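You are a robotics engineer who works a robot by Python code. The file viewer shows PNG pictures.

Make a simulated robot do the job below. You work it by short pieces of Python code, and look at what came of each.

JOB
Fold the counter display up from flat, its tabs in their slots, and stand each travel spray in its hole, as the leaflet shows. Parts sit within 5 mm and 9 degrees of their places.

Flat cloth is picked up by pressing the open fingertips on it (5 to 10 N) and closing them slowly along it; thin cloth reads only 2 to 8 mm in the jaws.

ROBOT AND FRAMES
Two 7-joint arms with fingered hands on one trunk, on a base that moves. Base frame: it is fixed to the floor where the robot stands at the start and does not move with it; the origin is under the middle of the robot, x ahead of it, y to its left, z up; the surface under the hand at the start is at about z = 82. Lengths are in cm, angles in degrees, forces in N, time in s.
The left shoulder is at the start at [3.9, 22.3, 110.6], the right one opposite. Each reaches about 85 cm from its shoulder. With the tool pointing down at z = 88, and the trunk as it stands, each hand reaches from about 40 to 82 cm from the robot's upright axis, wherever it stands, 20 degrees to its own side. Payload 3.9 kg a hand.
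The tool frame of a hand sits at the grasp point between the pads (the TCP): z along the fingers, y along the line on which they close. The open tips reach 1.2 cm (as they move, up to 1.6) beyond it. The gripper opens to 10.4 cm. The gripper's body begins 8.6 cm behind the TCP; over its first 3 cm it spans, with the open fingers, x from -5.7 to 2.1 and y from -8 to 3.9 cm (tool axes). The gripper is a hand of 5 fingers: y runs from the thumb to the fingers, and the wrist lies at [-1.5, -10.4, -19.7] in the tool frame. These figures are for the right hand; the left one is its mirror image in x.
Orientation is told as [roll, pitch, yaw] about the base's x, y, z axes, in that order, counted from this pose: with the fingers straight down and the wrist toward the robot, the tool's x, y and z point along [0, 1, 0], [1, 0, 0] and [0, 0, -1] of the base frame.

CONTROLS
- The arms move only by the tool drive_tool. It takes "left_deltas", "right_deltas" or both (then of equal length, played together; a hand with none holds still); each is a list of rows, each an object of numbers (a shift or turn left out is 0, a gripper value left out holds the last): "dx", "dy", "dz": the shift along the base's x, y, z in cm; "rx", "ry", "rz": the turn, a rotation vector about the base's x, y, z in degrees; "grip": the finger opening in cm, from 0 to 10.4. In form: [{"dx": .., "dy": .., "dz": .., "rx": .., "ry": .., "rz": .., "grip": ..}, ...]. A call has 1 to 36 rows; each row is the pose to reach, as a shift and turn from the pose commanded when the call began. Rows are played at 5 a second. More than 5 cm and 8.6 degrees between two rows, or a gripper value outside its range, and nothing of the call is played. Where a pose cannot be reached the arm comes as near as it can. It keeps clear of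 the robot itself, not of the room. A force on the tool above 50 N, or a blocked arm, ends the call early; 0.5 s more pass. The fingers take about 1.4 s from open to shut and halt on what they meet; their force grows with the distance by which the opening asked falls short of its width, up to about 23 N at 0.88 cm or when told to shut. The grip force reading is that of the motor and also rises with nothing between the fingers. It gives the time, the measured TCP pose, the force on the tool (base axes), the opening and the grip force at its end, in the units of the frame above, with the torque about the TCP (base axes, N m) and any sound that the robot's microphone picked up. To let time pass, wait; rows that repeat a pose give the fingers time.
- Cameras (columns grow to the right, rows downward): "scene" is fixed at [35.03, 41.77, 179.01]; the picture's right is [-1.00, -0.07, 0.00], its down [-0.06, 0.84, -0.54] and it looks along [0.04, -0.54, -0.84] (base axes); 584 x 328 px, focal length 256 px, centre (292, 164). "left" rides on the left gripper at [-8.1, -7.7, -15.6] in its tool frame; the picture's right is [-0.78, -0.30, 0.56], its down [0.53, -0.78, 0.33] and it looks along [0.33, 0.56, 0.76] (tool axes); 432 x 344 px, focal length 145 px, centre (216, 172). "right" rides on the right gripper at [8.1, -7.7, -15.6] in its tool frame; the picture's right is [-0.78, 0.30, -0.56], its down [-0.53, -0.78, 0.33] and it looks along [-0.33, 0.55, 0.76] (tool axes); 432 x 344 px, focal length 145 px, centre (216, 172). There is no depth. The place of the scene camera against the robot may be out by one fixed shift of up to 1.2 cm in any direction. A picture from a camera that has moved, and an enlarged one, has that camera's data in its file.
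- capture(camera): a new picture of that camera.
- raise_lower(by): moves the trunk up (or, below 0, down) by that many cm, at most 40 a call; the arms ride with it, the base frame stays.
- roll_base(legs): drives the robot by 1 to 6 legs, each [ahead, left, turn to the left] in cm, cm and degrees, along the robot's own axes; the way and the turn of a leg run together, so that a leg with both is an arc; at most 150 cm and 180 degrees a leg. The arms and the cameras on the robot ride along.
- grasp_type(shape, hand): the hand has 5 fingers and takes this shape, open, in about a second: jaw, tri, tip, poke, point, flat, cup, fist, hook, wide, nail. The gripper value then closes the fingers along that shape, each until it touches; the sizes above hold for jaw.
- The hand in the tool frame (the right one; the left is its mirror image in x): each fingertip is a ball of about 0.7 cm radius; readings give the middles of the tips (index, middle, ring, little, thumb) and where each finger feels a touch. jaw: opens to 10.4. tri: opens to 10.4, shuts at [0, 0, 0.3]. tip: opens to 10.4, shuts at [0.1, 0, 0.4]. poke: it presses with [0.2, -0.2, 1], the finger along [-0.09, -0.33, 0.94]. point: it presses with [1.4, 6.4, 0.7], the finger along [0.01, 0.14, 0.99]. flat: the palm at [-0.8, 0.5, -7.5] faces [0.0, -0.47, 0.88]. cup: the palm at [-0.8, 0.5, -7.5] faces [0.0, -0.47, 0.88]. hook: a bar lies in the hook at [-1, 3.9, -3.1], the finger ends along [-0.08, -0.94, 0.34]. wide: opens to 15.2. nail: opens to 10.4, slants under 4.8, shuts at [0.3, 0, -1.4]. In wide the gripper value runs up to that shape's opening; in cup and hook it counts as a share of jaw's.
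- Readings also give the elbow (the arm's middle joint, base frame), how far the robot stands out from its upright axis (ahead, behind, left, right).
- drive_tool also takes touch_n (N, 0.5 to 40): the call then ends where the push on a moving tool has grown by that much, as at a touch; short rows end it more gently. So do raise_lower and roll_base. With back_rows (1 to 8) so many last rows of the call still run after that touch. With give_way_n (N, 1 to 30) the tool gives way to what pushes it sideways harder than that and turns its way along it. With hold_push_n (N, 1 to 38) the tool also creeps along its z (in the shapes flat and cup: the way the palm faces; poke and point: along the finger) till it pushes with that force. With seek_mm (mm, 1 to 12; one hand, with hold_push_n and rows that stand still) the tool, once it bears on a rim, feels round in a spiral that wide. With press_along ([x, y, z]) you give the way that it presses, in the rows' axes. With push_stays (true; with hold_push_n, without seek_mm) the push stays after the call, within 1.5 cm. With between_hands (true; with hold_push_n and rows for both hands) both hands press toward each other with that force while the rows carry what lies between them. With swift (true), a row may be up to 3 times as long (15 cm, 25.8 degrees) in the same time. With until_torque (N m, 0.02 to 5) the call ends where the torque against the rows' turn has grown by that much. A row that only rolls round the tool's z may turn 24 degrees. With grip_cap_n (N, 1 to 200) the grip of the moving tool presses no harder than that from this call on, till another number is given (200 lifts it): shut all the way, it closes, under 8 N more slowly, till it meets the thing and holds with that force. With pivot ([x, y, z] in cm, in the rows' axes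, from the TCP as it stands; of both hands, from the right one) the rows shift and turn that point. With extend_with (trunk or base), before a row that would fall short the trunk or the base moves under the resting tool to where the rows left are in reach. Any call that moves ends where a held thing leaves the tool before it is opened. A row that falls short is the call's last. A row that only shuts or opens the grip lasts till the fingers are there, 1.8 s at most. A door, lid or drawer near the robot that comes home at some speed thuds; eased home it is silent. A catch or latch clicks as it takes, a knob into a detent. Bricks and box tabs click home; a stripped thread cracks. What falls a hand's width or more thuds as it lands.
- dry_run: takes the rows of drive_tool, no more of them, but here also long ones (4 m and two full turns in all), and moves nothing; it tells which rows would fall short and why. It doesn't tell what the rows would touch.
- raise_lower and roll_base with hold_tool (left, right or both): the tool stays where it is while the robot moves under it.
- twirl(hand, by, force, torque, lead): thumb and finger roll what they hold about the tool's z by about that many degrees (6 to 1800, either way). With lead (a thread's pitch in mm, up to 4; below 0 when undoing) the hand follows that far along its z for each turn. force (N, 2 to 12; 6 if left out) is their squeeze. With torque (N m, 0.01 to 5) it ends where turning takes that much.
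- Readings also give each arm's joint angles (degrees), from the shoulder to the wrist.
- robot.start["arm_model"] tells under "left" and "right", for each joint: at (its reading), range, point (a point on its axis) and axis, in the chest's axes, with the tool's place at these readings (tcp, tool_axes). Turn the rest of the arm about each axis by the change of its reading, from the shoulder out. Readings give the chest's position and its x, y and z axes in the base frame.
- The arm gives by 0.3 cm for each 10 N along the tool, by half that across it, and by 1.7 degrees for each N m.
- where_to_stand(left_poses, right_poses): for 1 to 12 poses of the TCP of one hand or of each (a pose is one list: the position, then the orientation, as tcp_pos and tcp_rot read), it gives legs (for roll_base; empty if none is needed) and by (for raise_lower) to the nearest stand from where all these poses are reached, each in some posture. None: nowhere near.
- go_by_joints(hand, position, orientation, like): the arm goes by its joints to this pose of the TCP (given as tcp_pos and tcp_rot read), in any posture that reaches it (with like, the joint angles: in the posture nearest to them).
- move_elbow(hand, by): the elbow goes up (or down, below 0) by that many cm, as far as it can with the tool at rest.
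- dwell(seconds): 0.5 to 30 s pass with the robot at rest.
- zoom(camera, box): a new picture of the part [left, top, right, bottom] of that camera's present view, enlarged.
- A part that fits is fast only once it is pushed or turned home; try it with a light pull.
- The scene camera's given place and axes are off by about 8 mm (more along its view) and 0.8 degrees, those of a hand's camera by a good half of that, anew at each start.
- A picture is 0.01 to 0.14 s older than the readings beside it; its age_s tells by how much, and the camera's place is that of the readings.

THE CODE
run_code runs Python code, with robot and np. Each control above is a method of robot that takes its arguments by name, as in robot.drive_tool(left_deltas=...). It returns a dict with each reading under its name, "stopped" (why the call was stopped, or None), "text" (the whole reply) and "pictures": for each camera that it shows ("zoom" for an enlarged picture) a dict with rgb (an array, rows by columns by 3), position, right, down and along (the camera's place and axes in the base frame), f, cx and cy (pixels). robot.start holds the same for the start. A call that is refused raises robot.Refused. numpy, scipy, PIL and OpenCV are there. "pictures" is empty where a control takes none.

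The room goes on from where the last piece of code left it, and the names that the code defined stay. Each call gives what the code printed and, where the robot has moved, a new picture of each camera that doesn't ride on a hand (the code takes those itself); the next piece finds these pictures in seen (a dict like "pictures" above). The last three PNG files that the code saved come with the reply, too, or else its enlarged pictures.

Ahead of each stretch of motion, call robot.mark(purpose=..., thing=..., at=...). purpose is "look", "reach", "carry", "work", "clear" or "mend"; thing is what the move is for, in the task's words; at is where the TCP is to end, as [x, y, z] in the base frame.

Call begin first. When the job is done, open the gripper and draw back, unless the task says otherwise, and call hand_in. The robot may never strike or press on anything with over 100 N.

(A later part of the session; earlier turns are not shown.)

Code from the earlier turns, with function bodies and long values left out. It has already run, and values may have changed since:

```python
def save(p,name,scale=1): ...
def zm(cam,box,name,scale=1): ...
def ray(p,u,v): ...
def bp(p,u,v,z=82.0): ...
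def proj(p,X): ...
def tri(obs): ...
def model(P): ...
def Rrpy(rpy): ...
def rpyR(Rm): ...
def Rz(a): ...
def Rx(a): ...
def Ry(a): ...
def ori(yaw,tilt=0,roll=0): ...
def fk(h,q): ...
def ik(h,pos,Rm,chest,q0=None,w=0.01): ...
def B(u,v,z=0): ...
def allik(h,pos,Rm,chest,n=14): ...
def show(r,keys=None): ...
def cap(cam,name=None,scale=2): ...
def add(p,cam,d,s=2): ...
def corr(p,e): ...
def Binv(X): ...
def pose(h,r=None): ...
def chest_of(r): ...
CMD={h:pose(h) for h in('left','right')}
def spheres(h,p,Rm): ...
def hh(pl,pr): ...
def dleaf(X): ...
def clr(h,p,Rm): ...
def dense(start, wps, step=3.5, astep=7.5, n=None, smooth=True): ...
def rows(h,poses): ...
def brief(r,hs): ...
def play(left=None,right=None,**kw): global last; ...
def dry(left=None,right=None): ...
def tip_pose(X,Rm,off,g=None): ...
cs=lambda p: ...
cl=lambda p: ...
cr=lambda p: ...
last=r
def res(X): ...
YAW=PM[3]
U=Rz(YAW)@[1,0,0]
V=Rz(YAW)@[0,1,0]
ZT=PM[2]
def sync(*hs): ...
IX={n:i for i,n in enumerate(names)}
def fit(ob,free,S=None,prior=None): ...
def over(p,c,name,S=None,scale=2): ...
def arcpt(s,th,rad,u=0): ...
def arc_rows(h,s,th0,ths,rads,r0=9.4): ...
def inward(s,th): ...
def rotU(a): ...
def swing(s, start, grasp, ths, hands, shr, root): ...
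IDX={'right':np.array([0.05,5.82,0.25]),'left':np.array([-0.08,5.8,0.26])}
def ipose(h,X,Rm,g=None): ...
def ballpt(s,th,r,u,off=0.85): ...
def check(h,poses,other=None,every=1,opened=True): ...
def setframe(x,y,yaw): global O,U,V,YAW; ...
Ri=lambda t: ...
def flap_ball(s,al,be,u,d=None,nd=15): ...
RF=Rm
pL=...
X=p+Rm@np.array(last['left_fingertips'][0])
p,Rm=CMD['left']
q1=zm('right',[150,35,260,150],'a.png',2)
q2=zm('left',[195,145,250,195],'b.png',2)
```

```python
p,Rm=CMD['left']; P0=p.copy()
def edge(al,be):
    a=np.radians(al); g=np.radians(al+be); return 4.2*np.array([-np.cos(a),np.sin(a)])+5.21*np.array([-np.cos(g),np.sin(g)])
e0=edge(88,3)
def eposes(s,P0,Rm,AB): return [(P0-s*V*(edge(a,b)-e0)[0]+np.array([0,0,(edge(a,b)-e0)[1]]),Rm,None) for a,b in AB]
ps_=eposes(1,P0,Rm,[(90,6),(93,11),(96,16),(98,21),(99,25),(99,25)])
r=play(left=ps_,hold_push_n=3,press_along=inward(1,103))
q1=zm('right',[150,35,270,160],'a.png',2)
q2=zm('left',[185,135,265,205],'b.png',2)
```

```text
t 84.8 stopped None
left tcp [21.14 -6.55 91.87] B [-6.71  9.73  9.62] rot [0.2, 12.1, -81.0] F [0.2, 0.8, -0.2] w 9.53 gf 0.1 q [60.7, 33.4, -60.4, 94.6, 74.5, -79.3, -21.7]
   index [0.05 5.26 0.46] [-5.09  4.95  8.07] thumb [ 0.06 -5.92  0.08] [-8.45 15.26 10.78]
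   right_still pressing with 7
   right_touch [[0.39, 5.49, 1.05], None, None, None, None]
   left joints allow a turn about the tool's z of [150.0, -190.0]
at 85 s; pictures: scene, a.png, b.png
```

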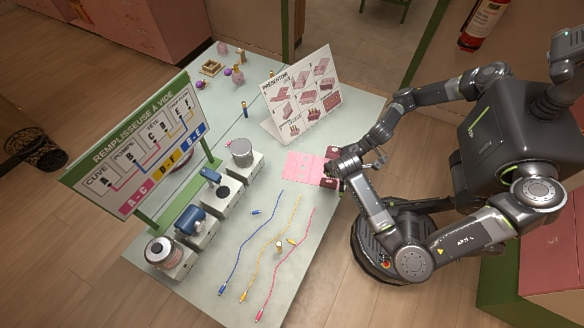

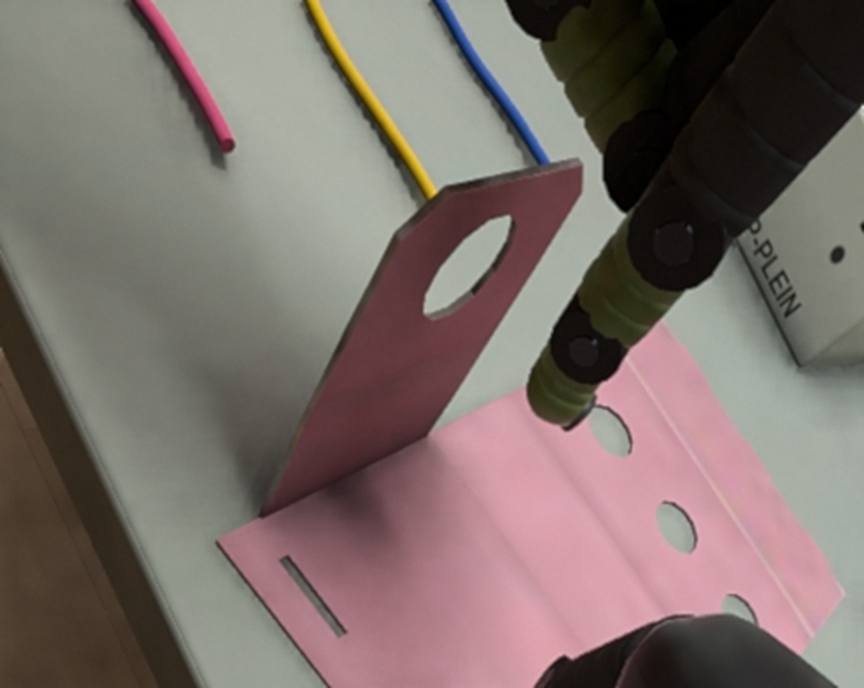

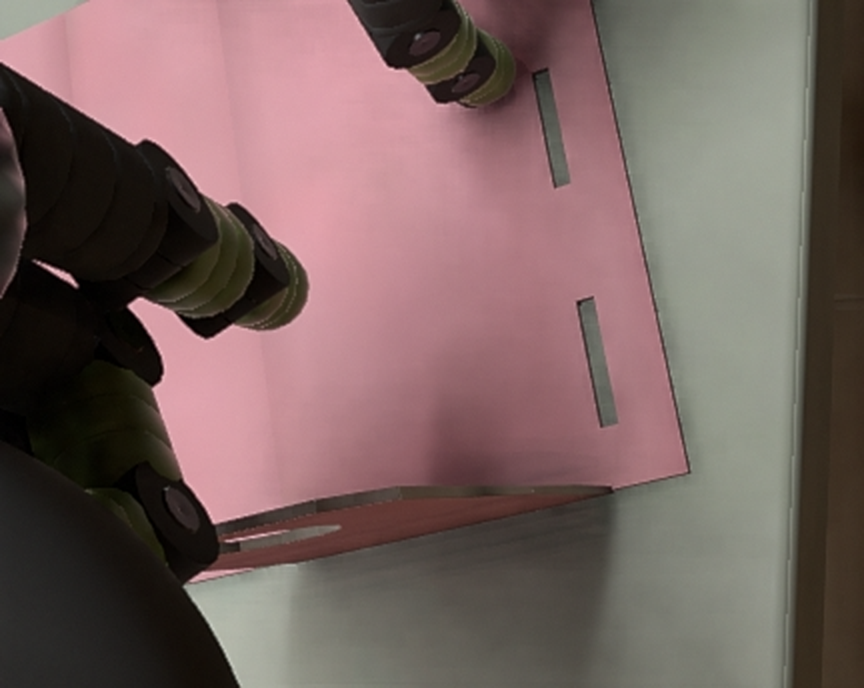

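```python
oR=(q1,2,dict(FL=(218,542),Lrf=(266,515),Lrb=(428,435),Lhf=(400,239),Lef=(443,191),Leb=(581,164),Lhb=(581,196),Lh=(469,268),eR=(845,594),hL=(611,429),hM=(677,526)),2)
oL=(q2,1,dict(FL=(690,471),Lhf=(399,487),Lef=(317,498)),2)
ST=fit([oR,oL],['x','y','yaw','aL1','aL2']); m=model(ST); print(Binv(m['Lef']),Binv(m['Leb']),Binv(m['Lcf']),Binv(m['FL']))
PIN={'left':np.array([-0.3,0,-1.42]),'right':np.array([0.3,0,-1.42])}
def flap_pin(h,al,ga,tilt,d=4.35,u=-1.9,g=None):
    s=1 if h=='left' else -1; a=np.radians(al); c=np.radians(ga)
    X=np.array([-0.08,0])+4.2*np.array([-np.cos(a),np.sin(a)])+d*np.array([-np.cos(c),np.sin(c)])
    return tip_pose(B(u,s*(7.485-X[0]),X[1]),ori(YAW-s*90,tilt),PIN[h],g)
seq=[(88,91,0),(86,98,-7),(82,106,-15),(78,114,-23),(74,122,-31),(70,130,-38),(67,137,-44),(65,143,-49),(63,148,-53)]
ps_=[flap_pin('left',*x) for x in seq]; check('left',ps_,every=2)
p,Rm,_=ps_[-1]
for c,r_ in spheres('left',p,Rm): print(Binv(c).round(1),r_,end=' | ')
```

```text
{'x': 26.18, 'y': -17.21, 'yaw': -8.69, 'aL1': 81.66, 'aL2': 7.67} rms 2.35
[-6.09  8.11  9.42] [-1.37  8.15  9.42] [-7.25  8.04  4.19] [-8.72  7.42  0.  ]
0 idx [-1.6  1.7  6.9] thumb [-1.6 13.6  6.9] hh 7.0 (0, 1) leaf 24.8 tab 9.0 q [ 65.  28. -67.  72.  96. -71. -58.] 0.0
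2 idx [-1.6  1.7  5.2] thumb [-1.6 13.1  8.3] hh 6.0 (0, 1) leaf 23.7 tab 8.4 q [ 74.  23. -79.  71.  90. -73. -48.] 0.0
4 idx [-1.6  2.2  3.3] thumb [-1.6 12.4  9.4] hh 4.8 (1, 1) leaf 22.6 tab 6.9 q [ 80.  15. -90.  66.  85. -79. -40.] 0.0
6 idx [-1.6  2.9  1.5] thumb [-1.6 11.4  9.8] hh 3.9 (1, 1) leaf 21.3 tab 5.2 q [ 81.   6. -96.  59.  80. -85. -37.] 0.0
8 idx [-1.6  3.5  0.3] thumb [-1.6 10.7  9.8] hh 2.1 (11, 8) leaf 20.4 tab 3.9 q [ 80.  -0. -98.  52.  76. -90. -37.] 0.0
[-1.8  2.6  5.2] 1.3 | [-2.   0.   6.9] 1.3 | [-0.4  3.2  6.1] 1.6 | [1.9 2.8 6.4] 1.6 | [0.7 0.8 7.9] 2.6 | [-1.6 -0.8 11.6] 2.6 | [ 1.7 -0.8 11.6] 2.6 | [-0.1 -0.8 16.6] 3.8 | [-0.1 -1.8 21.8] 3.8 | [-1.6  5.8 10.4] 1.4 | [-1.6  3.6 13.3] 1.9 | [-10.4  -1.4  22.4] 3.0 | [-5.6 -2.2 24.6] 2.5 | [-0.1 -4.1 30.6] 5.3 |
at 85 s; pictures: none, as the robot has not moved
```

```python
sync('left')
g1=flap_pin('left',84,88,0,d=4.35,g=3.0); g0=(g1[0]+np.array([0,0,1.6])+V*0.6-U*0.8,ori(YAW-86,-3),4.0)
pL=dense(CMD['left'],[g0,g1],n=6); pL+= [(g1[0],g1[1],2.0)]
print([Binv(x[0]).round(1) for x in pL])
robot.mark(purpose='reach',thing='counter display, left flap',at=list(map(float,g1[0])))
r=play(left=pL)
r=play(left=[(g1[0],g1[1],0)]*2,grip_cap_n=9)
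q1=zm('right',[150,25,280,160],'a.png',2)
q2=zm('left',[180,150,270,250],'b.png',2)
```

```text
[array([-6.2,  9.6,  9.5]), array([-5.1,  9.4,  9.3]), array([-3.9,  9.1,  9. ]), array([-2.7,  8.8,  8.8]), array([-1.9,  8.4,  7.8]), array([-1.6,  8.2,  7.1]), array([-1.6,  8.2,  7.1])]
t 88.0 stopped None
left tcp [25.93 -9.22 89.38] B [-1.56  7.85  7.13] rot [-0.2, 0.1, -99.1] F [0.2, -0.3, 0.0] w 2.06 gf 0.0 q [59.6, 25.6, -56.1, 71.9, 88.0, -76.8, -57.6]
   index [-0.32  1.61 -1.41] [-1.87  6.24  8.54] thumb [-0.29 -1.8  -1.51] [-1.84  9.64  8.64]
   right_still pressing with 7
   right_touch [[0.42, 5.53, 0.96], None, None, None, None]
   left joints allow a turn about the tool's z of [70.0, -140.0]
t 89.8 stopped None
left tcp [25.94 -9.27 89.34] B [-1.54  7.8   7.09] rot [-0.1, 0.1, -99.0] F [0.6, 0.4, 0.3] w 0.01 gf 9.0 q [59.6, 25.6, -56.1, 71.9, 88.0, -76.7, -57.6]
   index [-0.85  0.41 -1.35] [-2.39  7.39  8.44] thumb [-0.46 -1.02 -1.47] [-2.    8.82  8.56]
   left_mean force [0.12, 0.21, -0.12]
   left_touch [[-1.12, -0.24, -0.8], None, None, None, [-0.29, -0.38, -1.25]]
   right_mean force [1.64, 0.6, 6.91]
   right_still pressing with 7
   right_touch [[0.39, 5.48, 1.06], None, None, None, None]
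   left joints allow a turn about the tool's z of [70.0, -140.0]
at 90 s; pictures: scene, a.png, b.png
```

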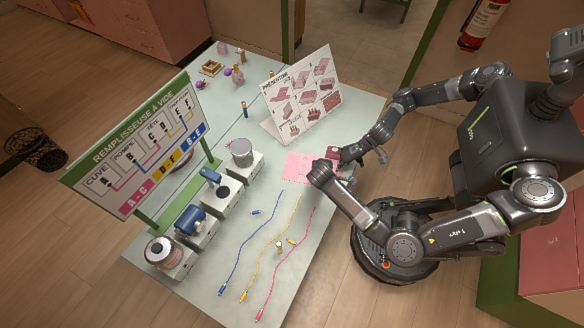

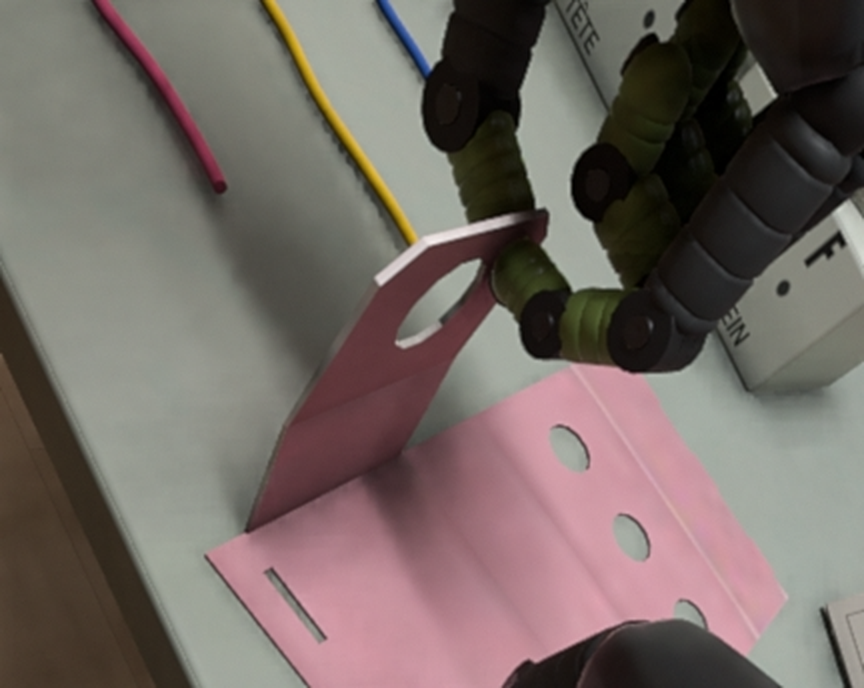

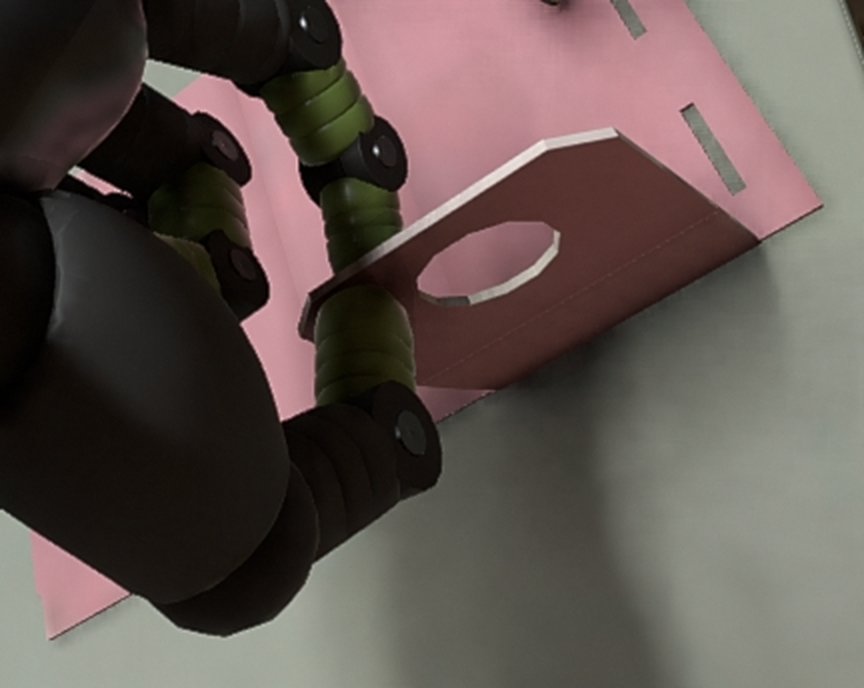

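```python
p,Rm=pose('left'); ft=np.array(last['left_fingertips']); PIN['left']=np.array([-0.3,-0.3,-1.42])
print(Binv(p+Rm@PIN['left']), Binv(flap_pin('left',78,97,0)[0]+flap_pin('left',78,97,0)[1]@PIN['left']))
sync('left')
seq=[(77,102,-4),(76,110,-11),(74,118,-18),(72,126,-25),(70,134,-32),(68,142,-39),(66,149,-45),(65,154,-50),(64,157,-52)]
ps_=[flap_pin('left',*x) for x in seq]; check('left',ps_,every=8)
robot.mark(purpose='work',thing='counter display, left flap',at=list(map(float,ps_[-1][0])))
r=play(left=ps_)
q1=zm('right',[150,25,300,190],'a.png',2)
q2=zm('left',[170,130,290,260],'b.png',2)
```

```text
[-1.84  8.1   8.51] [-1.9   7.91  8.43]
0 idx [-1.6  1.5  6.3] thumb [-1.6 13.4  7.1] hh 6.5 (0, 1) leaf 24.3 tab 8.7 q [ 67.  27. -71.  72.  94. -71. -55.] 0.0
8 idx [-1.6  2.9 -0.4] thumb [-1.6 10.2  8.9] hh 1.8 (11, 8) leaf 19.8 tab 3.2 q [ 79.  -1. -97.  51.  75. -89. -38.] 0.0
t 92.3 stopped None
left tcp [ 25.69 -10.41  86.72] B [-1.61  6.63  4.47] rot [0.4, 52.2, -99.0] F [-0.4, 0.8, 0.9] w 0.01 gf 9.0 q [72.2, 0.2, -82.3, 52.2, 60.6, -95.9, -40.1]
   index [-0.73  0.26 -1.32] [-2.34  5.44  5.07] thumb [-0.46 -1.02 -1.47] [-2.08  6.1   6.17]
   left_touch [[-0.65, -0.11, -1.39], None, None, None, [-0.03, -0.55, -0.77]]
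   right_still pressing with 7
   right_touch [[0.41, 5.38, 1.09], None, None, None, None]
   left joints allow a turn about the tool's z of [20.0, -60.0]
at 93 s; pictures: scene, a.png, b.png
```

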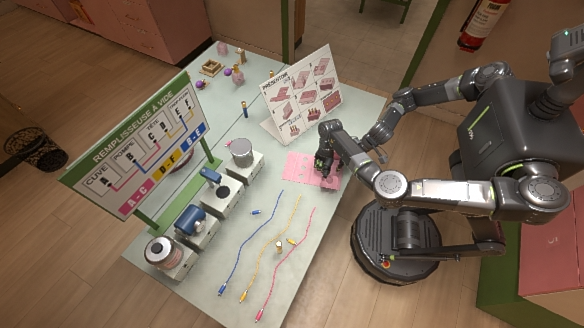

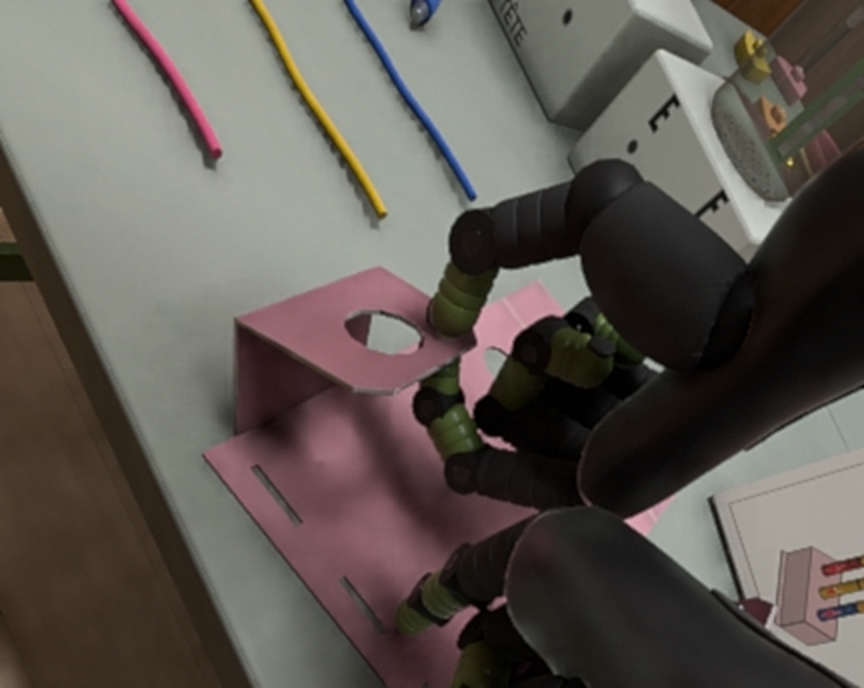

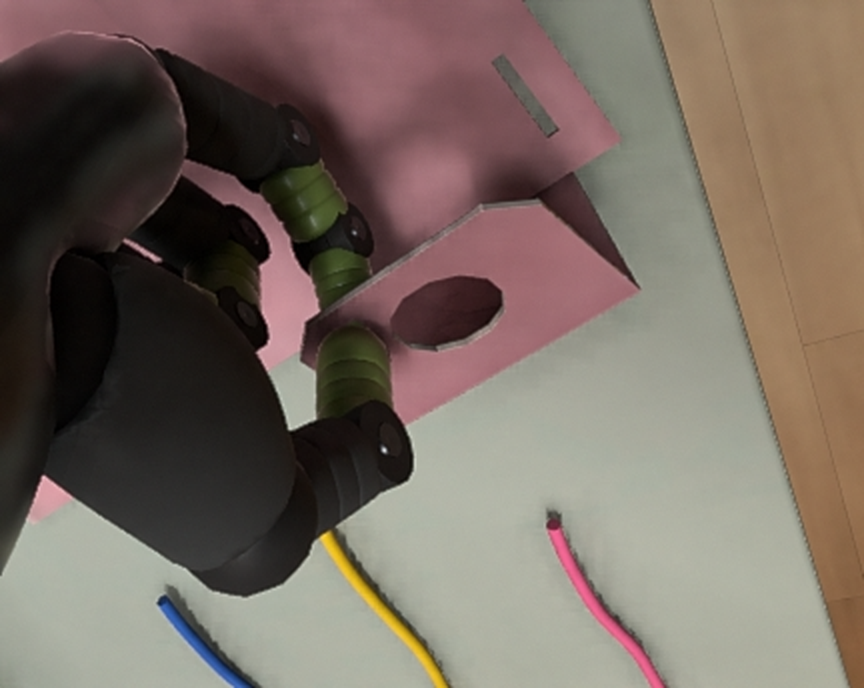

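```python
ST[IX['aL1']]=65; ST[IX['aL2']]=90
oR=(q1,2,dict(FL=(203,454),Lrf=(239,433),Lcf=(240,326),Lhf=(356,394),Lef=(392,396),Leb=(476,346),Lh=(384,335)),2)
oL=(q2,1,dict(FL=(621,141),Lrf=(573,174),Lhf=(537,199),Lef=(480,205),Lcf=(633,286),Lh=(447,310)),2)
ST=fit([oR,oL],['x','y','yaw','aL1','aL2']); m=model(ST); print(Binv(m['Lef']),Binv(m['Leb']),Binv(m['Lcf']),Binv(m['FL']))
```

```text
{'x': 26.32, 'y': -17.11, 'yaw': -6.68, 'aL1': 62.62, 'aL2': 94.93} rms 1.96
[-6.1   4.45  5.76] [-1.39  4.65  5.76] [-7.47  9.24  3.76] [-8.86  7.23  0.  ]
at 93 s; pictures: none, as the robot has not moved
```

```python
setframe(26.28,-17.13,-7.3)
p,Rm=CMD['left']; zt=Rm[:,2]
RF=ori(YAW-70,-10,0); IDX['left']=np.array([-0.02,5.85,0.22])
w1=(p-zt*0.6+np.array([0,0,0.8]),ori(YAW-90,-48),2.5)
w2=(B(-2.4,5.6,9.0),ori(YAW-86,-32),6.0)
w3=ipose('left',B(-4.6,2.6,9.6),ori(YAW-75,-15),10.4); w4=ipose('left',B(-5.3,4.3,9.0),RF,10.4)
pL=[(p,Rm,2.5)]+dense(CMD['left'],[w1,w2,w3,w4],step=1.8,astep=6.5); check('left',pL,every=1); print([x[2] for x in pL])
```

```text
0 idx [-1.6  2.9 -0.4] thumb [-1.3 10.1  8.9] hh 1.8 (11, 8) leaf 19.8 tab 3.2 q [ 79.  -1. -97.  51.  76. -89. -38.] 0.0
1 idx [-1.5  2.4  0.4] thumb [-1.4 10.   9.4] hh 2.4 (11, 8) leaf 20.0 tab 4.0 q [ 80.   1. -97.  52.  78. -88. -37.] 0.0
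2 idx [-1.6  1.8  1.9] thumb [-1.7 10.1 10.2] hh 3.7 (1, 4) leaf 20.7 tab 5.5 q [ 82.   4. -96.  57.  81. -86. -35.] 0.0
3 idx [-1.8  1.3  3.5] thumb [-2.1 10.4 11. ] hh 4.0 (1, 4) leaf 21.8 tab 7.1 q [ 83.   8. -95.  62.  84. -83. -33.] 0.0
4 idx [-2.   0.9  5.1] thumb [-2.6 10.7 11.7] hh 4.5 (0, 1) leaf 23.0 tab 8.7 q [ 83.  12. -92.  67.  86. -81. -31.] 0.0
5 idx [-2.6  1.1  6.4] thumb [-3.7 11.3 12.1] hh 4.7 (0, 1) leaf 24.5 tab 10.0 q [ 83.  18. -90.  74.  87. -78. -28.] 0.0
6 idx [-3.3  1.6  7.5] thumb [-5.  12.2 12.3] hh 5.1 (0, 1) leaf 26.2 tab 10.9 q [ 82.  23. -87.  81.  87. -76. -24.] 0.0
7 idx [-4.   2.1  8.6] thumb [-6.4 13.  12.5] hh 5.5 (0, 5) leaf 27.9 tab 11.9 q [ 80.  28. -84.  87.  86. -73. -21.] 0.0
8 idx [-4.7  2.8  9.5] thumb [-7.7 13.8 12.5] hh 5.8 (0, 5) leaf 29.6 tab 12.6 q [ 77.  33. -81.  92.  85. -70. -17.] 0.0
9 idx [-5.1  3.8  9.2] thumb [-8.7 14.7 11.6] hh 6.4 (0, 5) leaf 30.6 tab 12.1 q [ 74.  37. -78.  96.  83. -68. -15.] 0.0
10 idx [-5.3  4.3  9. ] thumb [-9.3 15.2 11.1] hh 6.7 (0, 5) leaf 31.2 tab 11.8 q [ 72.  39. -77.  98.  82. -67. -14.] 0.0
[2.5, 2.5, 6.0, 6.0, 6.0, 10.4, 10.4, 10.4, 10.4, 10.4, 10.4]
at 93 s; pictures: none, as the robot has not moved
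```

```python
robot.mark(purpose='work',thing='counter display, left flap',at=list(map(float,pL[-1][0])))
r=play(left=pL)
q1=zm('right',[150,25,300,190],'a.png',2)
q2=zm('left',[170,110,300,240],'b.png',2)
```

```text
t 97.3 stopped None
left tcp [20.38 -6.31 92.6 ] B [-7.23  9.98 10.35] rot [-0.2, 10.1, -77.8] F [0.9, 0.3, -0.9] w 9.79 gf 0.0 q [59.2, 35.4, -58.4, 98.3, 74.0, -78.6, -17.7]
   index [-0.08  5.7   0.23] [-5.44  4.7   9.12] thumb [-0.04 -6.07  0.03] [-9.26 15.61 11.39]
   right_still pressing with 7
   right_touch [[0.26, 5.49, 1.03], None, None, None, None]
   left joints allow a turn about the tool's z of [150.0, -180.0]
at 98 s; pictures: scene, a.png, b.png
```

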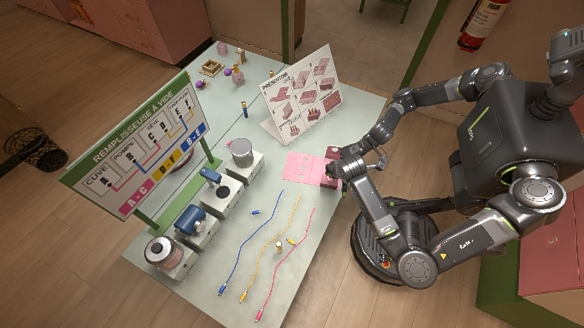

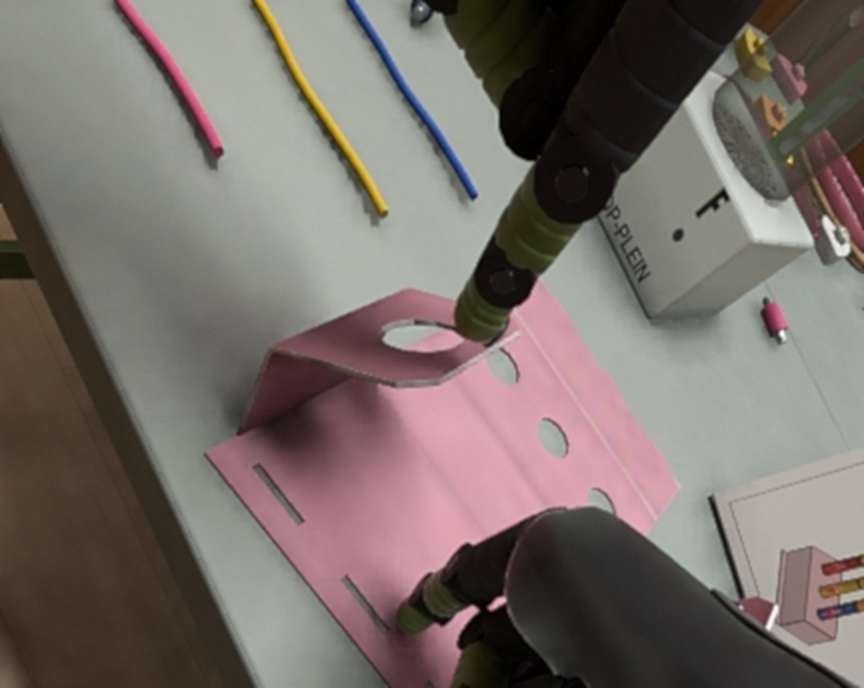

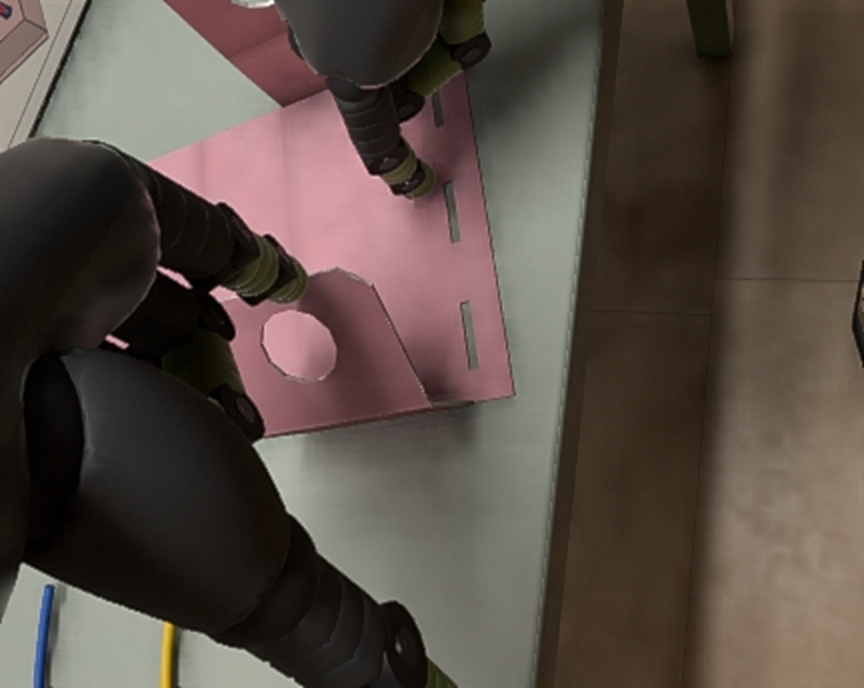

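```python
ST[IX['aL1']]=85; ST[IX['aL2']]=55
oR=(q1,2,dict(FL=(204,454),Lrf=(243,432),Lcf=(274,353),Lhf=(395,387),Lef=(439,385),Leb=(521,335),Lh=(426,338),eR=(681,485),hM=(553,437)),2)
oL=(q2,1,dict(FL=(515,395),Lhf=(375,285),Lef=(338,266),Lcf=(431,402),Lh=(299,345),Rrb=(281,106)),2)
ST=fit([oR,oL],['x','y','yaw','aL1','aL2']); setframe(ST[0],ST[1],ST[3]); m=model(ST); print(Binv(m['Lef']),Binv(m['Leb']),Binv(m['Lcf']),Binv(m['FL']))
def face_ball(s,al,be,d,u,off=0.8):
    a=np.radians(al); g=np.radians(al+be); X=4.2*np.array([-np.cos(a),np.sin(a)])+d*np.array([-np.cos(g),np.sin(g)])+off*np.array([-np.sin(g),-np.cos(g)])
    return B(u,s*(7.485-X[0]),X[1])
seq=[(85,57,4.8),(92,65,4.65),(98,76,4.45),(102,88,4.25),(102,100,4.1),(100,111,3.95),(98,120,3.85),(97,125,3.8),(97,125,3.8)]
ps_=[ipose('left',face_ball(1,a,b,d,-5.5),RF) for a,b,d in seq]; check('left',ps_,every=2)
```

```text
{'x': 26.13, 'y': -17.12, 'yaw': -7.85, 'aL1': 82.02, 'aL2': 60.35} rms 1.47
[-5.98  3.93  7.39] [-1.26  3.93  7.39] [-7.15  8.07  4.19] [-8.62  7.48  0.  ]
0 idx [-5.5  4.6  7.8] thumb [-9.6 15.4  9.8] hh 6.7 (1, 5) leaf 31.1 tab 10.6 q [ 70.  39. -76.  99.  80. -66. -14.] 0.0
2 idx [-5.5  2.6  5.4] thumb [-9.6 13.4  7.5] hh 3.9 (11, 11) leaf 29.0 tab 8.2 q [ 67.  36. -76.  97.  77. -65. -13.] 0.0
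4 idx [-5.5  2.5  3.3] thumb [-9.6 13.4  5.4] hh 2.8 (11, 11) leaf 28.3 tab 6.1 q [ 64.  35. -75.  95.  74. -64. -14.] 0.0
6 idx [-5.5  3.4  2.4] thumb [-9.6 14.3  4.5] hh 3.3 (11, 11) leaf 28.6 tab 5.2 q [ 62.  36. -75.  95.  74. -64. -16.] 0.0
8 idx [-5.5  3.6  2.2] thumb [-9.6 14.5  4.3] hh 3.4 (11, 11) leaf 28.6 tab 5.0 q [ 62.  36. -74.  95.  74. -64. -17.] 0.0
at 98 s; pictures: none, as the robot has not moved
```

```python
sync('left')
robot.mark(purpose='work',thing='counter display, left flap',at=list(map(float,ps_[-1][0])))
r=play(left=ps_)
q1=zm('right',[150,55,280,190],'a.png',2)
q2=zm('left',[180,130,290,240],'b.png',2)
```

```text
t 100.0 stopped None
left tcp [19.83 -7.14 85.75] B [-7.6   9.03  3.5 ] rot [0.3, 10.0, -76.9] F [0.3, -0.2, 0.9] w 9.84 gf 0.1 q [52.7, 34.0, -61.3, 95.6, 67.7, -71.2, -18.8]
   index [0.   5.82 0.33] [-5.57  3.73  2.16] thumb [-0.04 -6.07  0.03] [-9.78 14.6   4.52]
   left_touch [[0.04, 5.51, 0.74], None, None, None, None]
   right_still pressing with 7
   right_touch [[0.25, 5.52, 0.96], None, None, None, None]
   left joints allow a turn about the tool's z of [150.0, -100.0]
at 100 s; pictures: scene, a.png, b.png
```

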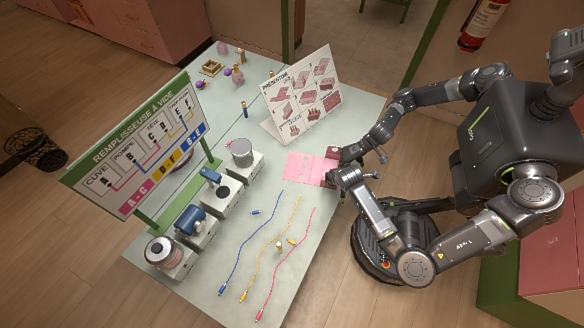

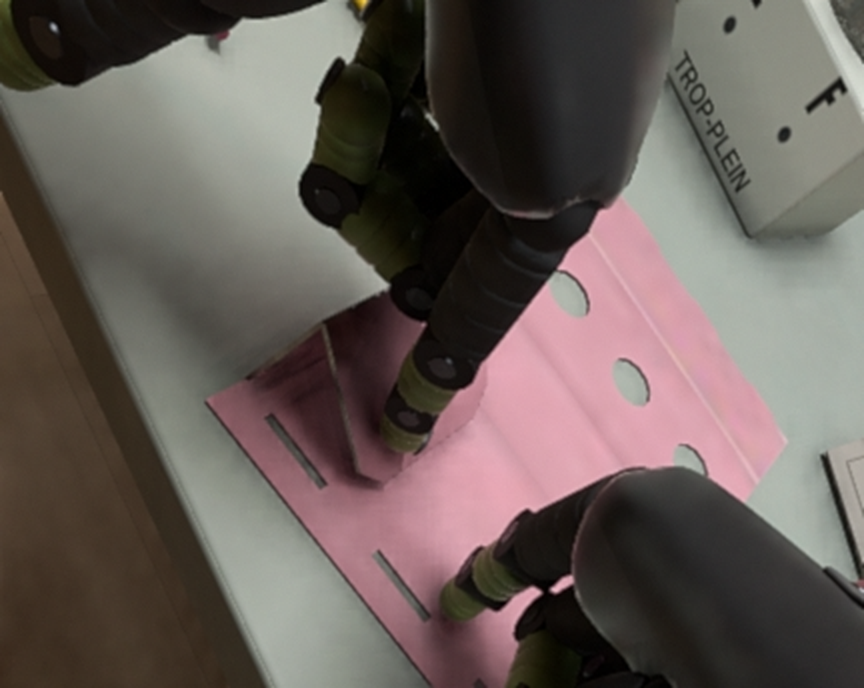

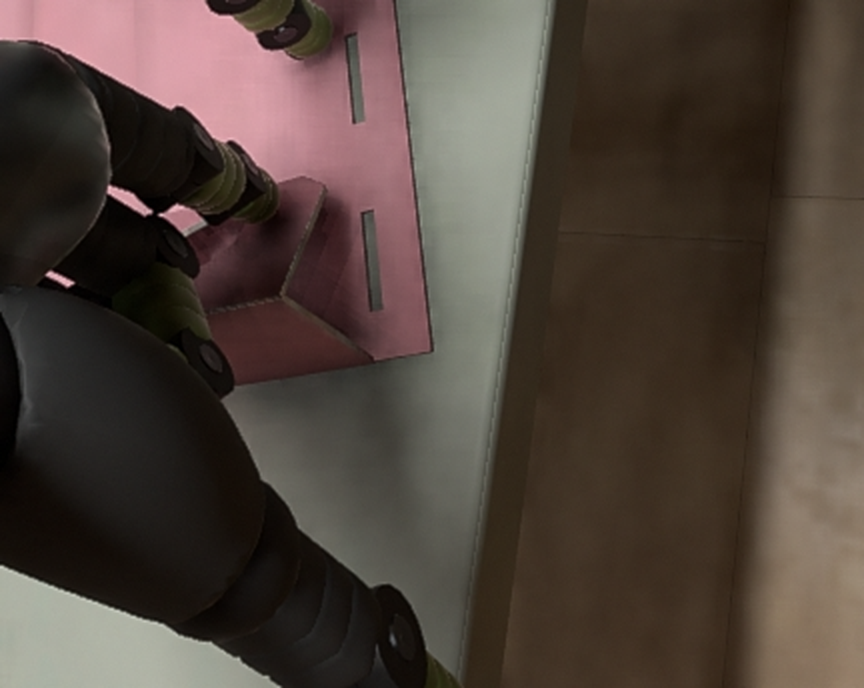

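```python
ST[IX['aL1']]=100; ST[IX['aL2']]=120
oR=(q1,2,dict(FL=(205,401),Lrf=(252,378),Lcf=(323,326),Lhf=(356,474),Lef=(378,488),eR=(789,439),hM=(631,381)),2)
oL=(q2,1,dict(FL=(434,351),Lhf=(326,190),Lef=(305,178),Lcf=(287,294),Lrf=(375,359)),2)
ST=fit([oR,oL],['x','y','yaw','aL1','aL2']); m=model(ST); print(Binv(m['Lef']),Binv(m['Lcf']),Binv(m['FL']))
```

```text
{'x': 26.13, 'y': -17.14, 'yaw': -7.67, 'aL1': 102.83, 'aL2': 119.28} rms 1.94
[-5.99  2.63  0.62] [-7.16  6.51  4.13] [-8.64  7.44  0.  ]
at 100 s; pictures: none, as the robot has not moved
```

```python
setframe(ST[0],ST[1],ST[3]); sync('right'); IDX['right']=np.array([0.0,5.85,0.2])
RHL=ori(YAW-20,-6,0)
pr,Rr=CMD['right']
g1=flap_pin('right',88,91,0,g=3.0)
pR=[(pr,Rr,None)]*3+[(pr+np.array([0,0,0.5]),Rr,None),(pr+np.array([0,0,2.2]),Rr,None)]
pR+=dense((pr+np.array([0,0,2.2]),Rr),[ipose('right',B(-6.3,-1.8,8),ori(YAW+30,-5),10.4),ipose('right',B(-4.6,-2.2,11.3),ori(YAW+55,-3),6.0),(g1[0]+np.array([0,0,3.0]),ori(YAW+85,0),3.0),(g1[0]+np.array([0,0,1.6]),g1[1],3.0)],step=3,astep=8)
pl,Rl=CMD['left']
pL=[ipose('left',B(-5.5,3.5,2.7),RF),ipose('left',B(-5.5,3.0,4.0),RF),ipose('left',B(-5.5,2.9,5.6),RF),ipose('left',B(-5.6,3.3,7.0),RF),ipose('left',B(-6.0,4.0,7.6),RF)]
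pL+=dense(pL[-1],[ipose('left',B(-7.4,4.2,7.6),ori(YAW-55,-9)),ipose('left',B(-8.4,2.6,6.0),ori(YAW-32,-7)),ipose('left',B(-8.0,1.1,2.5),RHL),ipose('left',B(-6.8,0.9,0.95),RHL)],n=len(pR)-5)
print(len(pR),len(pL)); check('right',pR,pL,every=1)
```

```text
16 16
0 idx [-5.7 -1.   0.8] thumb [-16.7  -5.    1.8] hh 3.4 (11, 11) leaf 24.1 tab 3.2 q [ 58.  29. -83. 109.  31. -74.  63.] 0.0
1 idx [-5.7 -1.   0.8] thumb [-16.7  -5.    1.8] hh 3.5 (11, 11) leaf 24.1 tab 3.2 q [ 58.  29. -83. 109.  31. -74.  63.] 0.0
2 idx [-5.7 -1.   0.8] thumb [-16.7  -5.    1.8] hh 4.3 (11, 11) leaf 24.1 tab 3.2 q [ 58.  29. -83. 109.  31. -74.  63.] 0.0
3 idx [-5.7 -1.   1.3] thumb [-16.7  -5.    2.3] hh 5.1 (11, 11) leaf 24.2 tab 3.7 q [ 59.  29. -84. 110.  32. -75.  64.] 0.0
4 idx [-5.7 -1.   3. ] thumb [-16.7  -5.    4. ] hh 4.9 (11, 11) leaf 24.7 tab 5.4 q [ 63.  29. -86. 111.  35. -75.  65.] 0.0
5 idx [-5.8 -1.2  4.2] thumb [-16.7  -5.7   5.2] hh 4.5 (11, 11) leaf 24.8 tab 6.6 q [ 65.  31. -86. 113.  38. -74.  63.] 0.0
6 idx [-6.1 -1.6  6.5] thumb [-16.6  -6.9   7.5] hh 4.2 (11, 11) leaf 25.3 tab 9.0 q [ 68.  33. -85. 115.  43. -72.  58.] 0.0
7 idx [-6.  -1.8  8.5] thumb [-15.8  -8.3   9.4] hh 4.8 (11, 11) leaf 25.5 tab 10.9 q [ 70.  36. -83. 115.  49. -70.  49.] 0.0
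8 idx [-5.4 -1.9  9.5] thumb [-14.3  -9.7  10.3] hh 5.7 (11, 11) leaf 24.9 tab 11.9 q [ 69.  38. -79. 113.  55. -66.  36.] 0.0
9 idx [-4.9 -2.  10.5] thumb [-12.6 -10.9  11.2] hh 6.6 (1, 0) leaf 24.3 tab 12.9 q [ 69.  39. -77. 110.  62. -64.  22.] 0.0
10 idx [-4.4 -2.1 11.2] thumb [-10.8 -12.   11.8] hh 7.0 (1, 0) leaf 23.7 tab 13.5 q [ 69.  39. -74. 106.  70. -62.   8.] 0.0
11 idx [-3.4 -1.9 10.9] thumb [ -8.5 -12.6  11.3] hh 7.4 (1, 0) leaf 22.4 tab 13.1 q [ 68.  38. -72. 100.  77. -61.  -7.] 0.0
12 idx [-2.5 -1.8 10.5] thumb [ -6.1 -13.   10.8] hh 7.9 (1, 0) leaf 21.3 tab 12.7 q [ 67.  35. -70.  92.  84. -63. -22.] 0.0
13 idx [-1.6 -1.8 10.2] thumb [ -3.7 -13.4  10.3] hh 8.5 (1, 0) leaf 20.1 tab 12.3 q [ 67.  32. -68.  84.  90. -66. -36.] 0.0
14 idx [-1.2 -1.8  9.5] thumb [ -2.  -13.6   9.5] hh 8.7 (1, 0) leaf 18.8 tab 11.6 q [ 67.  30. -67.  77.  94. -69. -48.] 0.0
15 idx [-1.6 -1.8  8.5] thumb [ -1.6 -13.6   8.5] hh 8.0 (1, 0) leaf 17.8 tab 10.6 q [ 66.  28. -67.  75.  95. -70. -53.] 0.0
at 100 s; pictures: none, as the robot has not moved
```

```python
pR=[(pr,Rr,None)]*3+[(pr+np.array([0,0,0.6]),Rr,None),(pr+np.array([0,0,2.4])-U*0.6,Rr,None)]
pR+=dense(pR[-1],[ipose('right',B(-6.9,-1.4,8),ori(YAW+23,-5),10.4),ipose('right',B(-4.8,-2.2,11.3),ori(YAW+55,-3),6.0),(g1[0]+np.array([0,0,3.0]),ori(YAW+85,0),3.0),(g1[0]+np.array([0,0,1.6]),g1[1],3.0)],step=3,astep=8)
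pL=pL[:5]+dense(pL[4],[ipose('left',B(-7.4,4.2,7.6),ori(YAW-55,-9)),ipose('left',B(-8.4,2.6,6.0),ori(YAW-32,-7)),ipose('left',B(-8.0,1.1,2.5),RHL),ipose('left',B(-6.8,0.9,1.0),RHL)],n=len(pR)-5)
print(len(pR),min(hh(a[:2],b[:2]) for a,b in zip(pL,pR)))
robot.mark(purpose='reach',thing='counter display, right flap',at=list(map(float,g1[0])))
r=play(left=pL,right=pR)
robot.mark(purpose='work',thing='counter display, hold the base',at=list(map(float,pL[-1][0]-[0,0,0.3])))
r=play(left=[CMD['left']+(None,)]*4,hold_push_n=8,press_along=[0,0,-1],push_stays=True)
q1=zm('right',[150,110,280,250],'a.png',2)
q2=zm('left',[150,30,300,200],'b.png',2)
q3=zm('scene',[280,130,360,210],'c.png',2)
```

```text
17 (np.float64(2.9), 11, 11)
t 104.8 stopped None
left tcp [ 14.47 -12.75  84.06] B [-12.14   2.79   1.81] rot [0.2, 6.1, -27.4] F [-0.9, -0.4, -0.3] w 9.42 gf 0.1 q [42.3, 26.4, -64.8, 112.2, 25.7, -83.4, 49.1]
   index [-0.01  5.83  0.26] [-6.71  0.84  0.93] thumb [-0.04 -6.07  0.03] [-17.84   4.79   2.43]
right tcp [ 23.51 -24.69  90.6 ] B [-1.59 -7.84  8.35] rot [-0.4, 0.7, 82.4] F [-0.3, 0.5, -0.9] w 3.03 gf 0.0 q [58.3, 24.3, -52.7, 75.7, 83.3, -78.4, -52.0]
   index [ 0.19  2.2  -1.37] [-1.79 -5.62  9.69] thumb [ 0.18 -2.31 -1.58] [ -1.77 -10.13   9.96]
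   left joints allow a turn about the tool's z of [160.0, -50.0]
   right joints allow a turn about the tool's z of [130.0, -80.0]
t 105.8 stopped None
left tcp [ 14.25 -12.85  83.38] B [-12.34   2.66   1.13] rot [0.0, 5.2, -27.5] F [-2.7, 2.7, 8.9] w 9.36 gf 0.0 q [41.4, 26.6, -65.1, 111.8, 24.4, -81.8, 49.2]
   index [0.11 5.73 0.2 ] [-6.95  0.84  0.41] thumb [-0.04 -6.07  0.03] [-18.05   4.68   1.65]
   left_mean force [-0.65, 0.43, 2.75]
   left_still pressing with 8
   left_touch [[-0.1, 6.31, 0.68], None, None, None, None]
   right_mean force [0.19, -0.14, -0.16]
   left joints allow a turn about the tool's z of [160.0, -50.0]
at 106 s; pictures: scene, a.png, b.png, c.png
```

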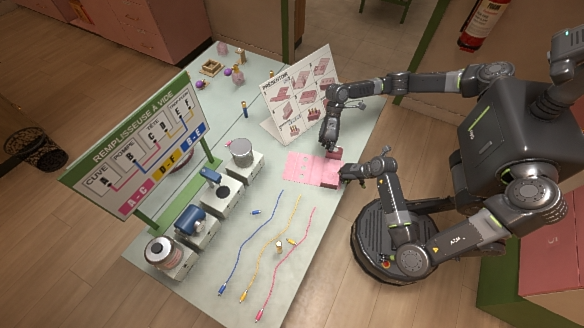

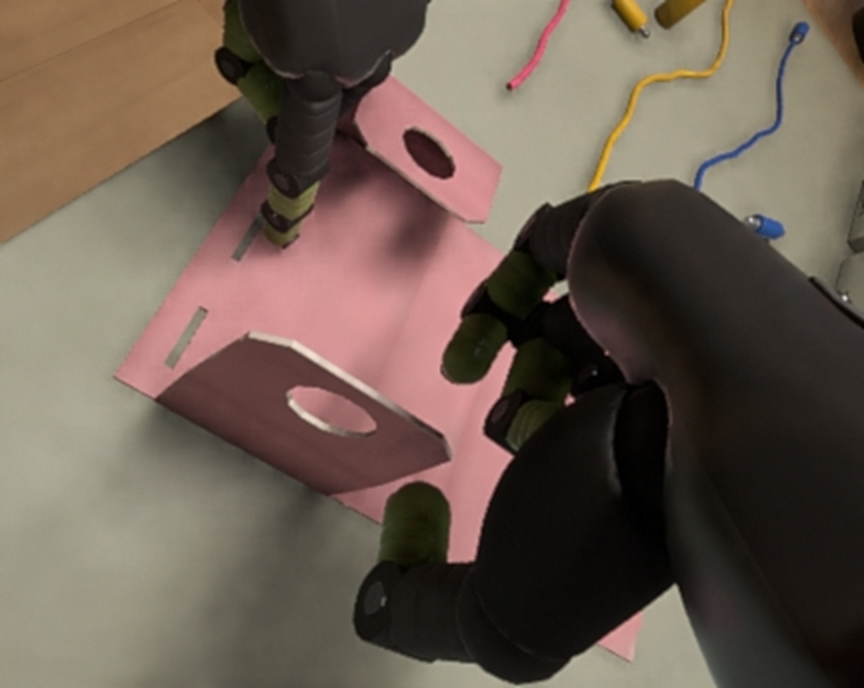

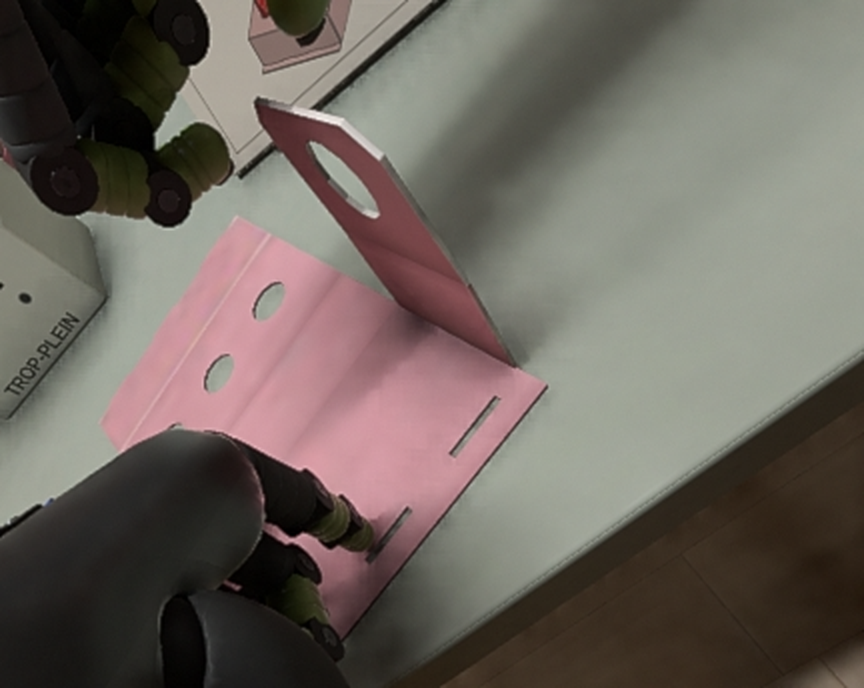

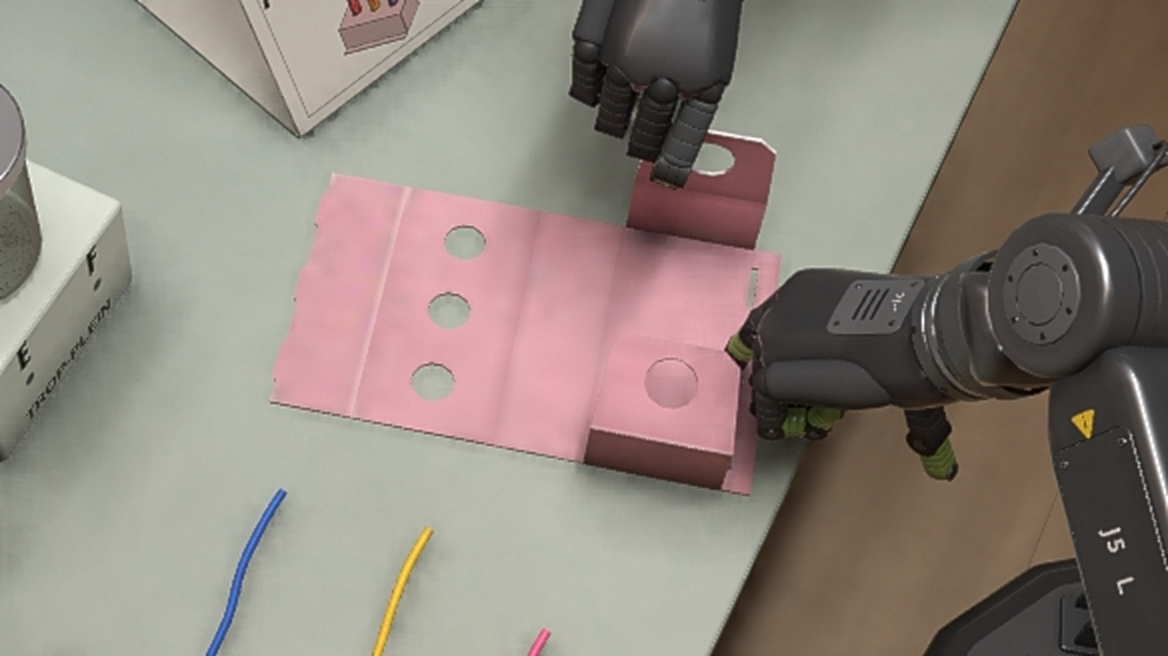

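```python
ST[IX['aL1']]=84; ST[IX['aL2']]=82
oR=(q1,2,dict(FR=(115,376),Rhf=(250,332),Ref=(295,341),Reb=(447,437),Leb=(465,222),Lhb=(485,222),Lh=(429,153),Lcb=(501,168)),2)
oL=(q2,1,dict(FR=(546,385),Rrf=(512,366),Rrb=(400,304),Rhf=(381,163),Ref=(338,127),Reb=(255,104),Rcf=(468,286),eR=(238,215),eL=(100,423),hR=(269,301),hM=(218,373)),2)
oS=(q3,0,dict(eR=(334,173),eL=(270,402),hL=(433,381),hM=(449,310),hR=(465,242),Rrb=(626,227),FR=(781,254),FL=(751,494),Lh=(671,383),Lcb=(591,429),Lcf=(733,455),Lhb=(611,347),Leb=(631,334)),2)
ST=fit([oR,oL,oS],['x','y','yaw','aL1','aL2','aR1','aR2']); setframe(ST[0],ST[1],ST[3]); m=model(ST); print(Binv(m['Ref']),Binv(m['Reb']),Binv(m['Lef']))
ve=Binv(m['Reb'])[1]
sync('right')
g1=flap_pin('right',88,91,0,d=4.3,u=-1.8); g1=(g1[0]+V*(ve-0.08-Binv(g1[0])[1]+0.0),g1[1],2.0); print(Binv(g1[0]))
robot.mark(purpose='reach',thing='counter display, right flap',at=list(map(float,g1[0])))
r=play(right=dense(CMD['right'],[g1],n=3))
r=play(right=[(g1[0],g1[1],0)]*2,grip_cap_n=9)
q1=zm('right',[160,140,260,250],'a.png',2)
q2=zm('left',[160,20,280,150],'b.png',2)
```

```text
{'x': 25.94, 'y': -17.09, 'yaw': -8.39, 'aL1': 86.41, 'aL2': 82.91, 'aR1': 88.37, 'aR2': 1.0} rms 1.18
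[-5.98 -7.66  9.46] [-1.26 -7.66  9.46] [-5.98  2.61  5.19]
[-1.5  -7.74  7.08]
t 108.2 stopped None
right tcp [ 23.35 -24.57  89.36] B [-1.47 -7.77  7.11] rot [0.2, 0.4, 81.8] F [-0.1, 0.5, -0.3] w 2.05 gf 0.1 q [57.1, 24.1, -52.7, 74.6, 83.1, -77.4, -52.9]
   index [ 0.35  1.65 -1.38] [-1.82 -6.12  8.48] thumb [ 0.31 -1.81 -1.47] [-1.77 -9.58  8.59]
   left_still pressing with 8
   left_touch [[-0.42, 5.87, 0.94], None, None, None, None]
   right joints allow a turn about the tool's z of [220.0, -80.0]
t 110.0 stopped None
right tcp [ 23.42 -24.61  89.28] B [-1.39 -7.8   7.03] rot [0.3, 0.3, 81.8] F [0.7, 1.1, 0.6] w 0.0 gf 9.5 q [57.1, 24.0, -52.7, 74.4, 83.2, -77.4, -53.0]
   index [ 0.89  0.38 -1.27] [-2.28 -7.42  8.3 ] thumb [ 0.38 -0.98 -1.46] [-1.76 -8.78  8.5 ]
   left_mean force [1.51, -1.1, 8.68]
   left_still pressing with 8
   left_touch [[-0.34, 5.84, 0.96], None, None, None, None]
   right_mean force [0.02, 0.27, -0.01]
   right_touch [[1.14, -0.23, -0.68], None, None, None, [0.13, -0.43, -1.33]]
   right joints allow a turn about the tool's z of [220.0, -80.0]
at 110 s; pictures: scene, a.png, b.png
```

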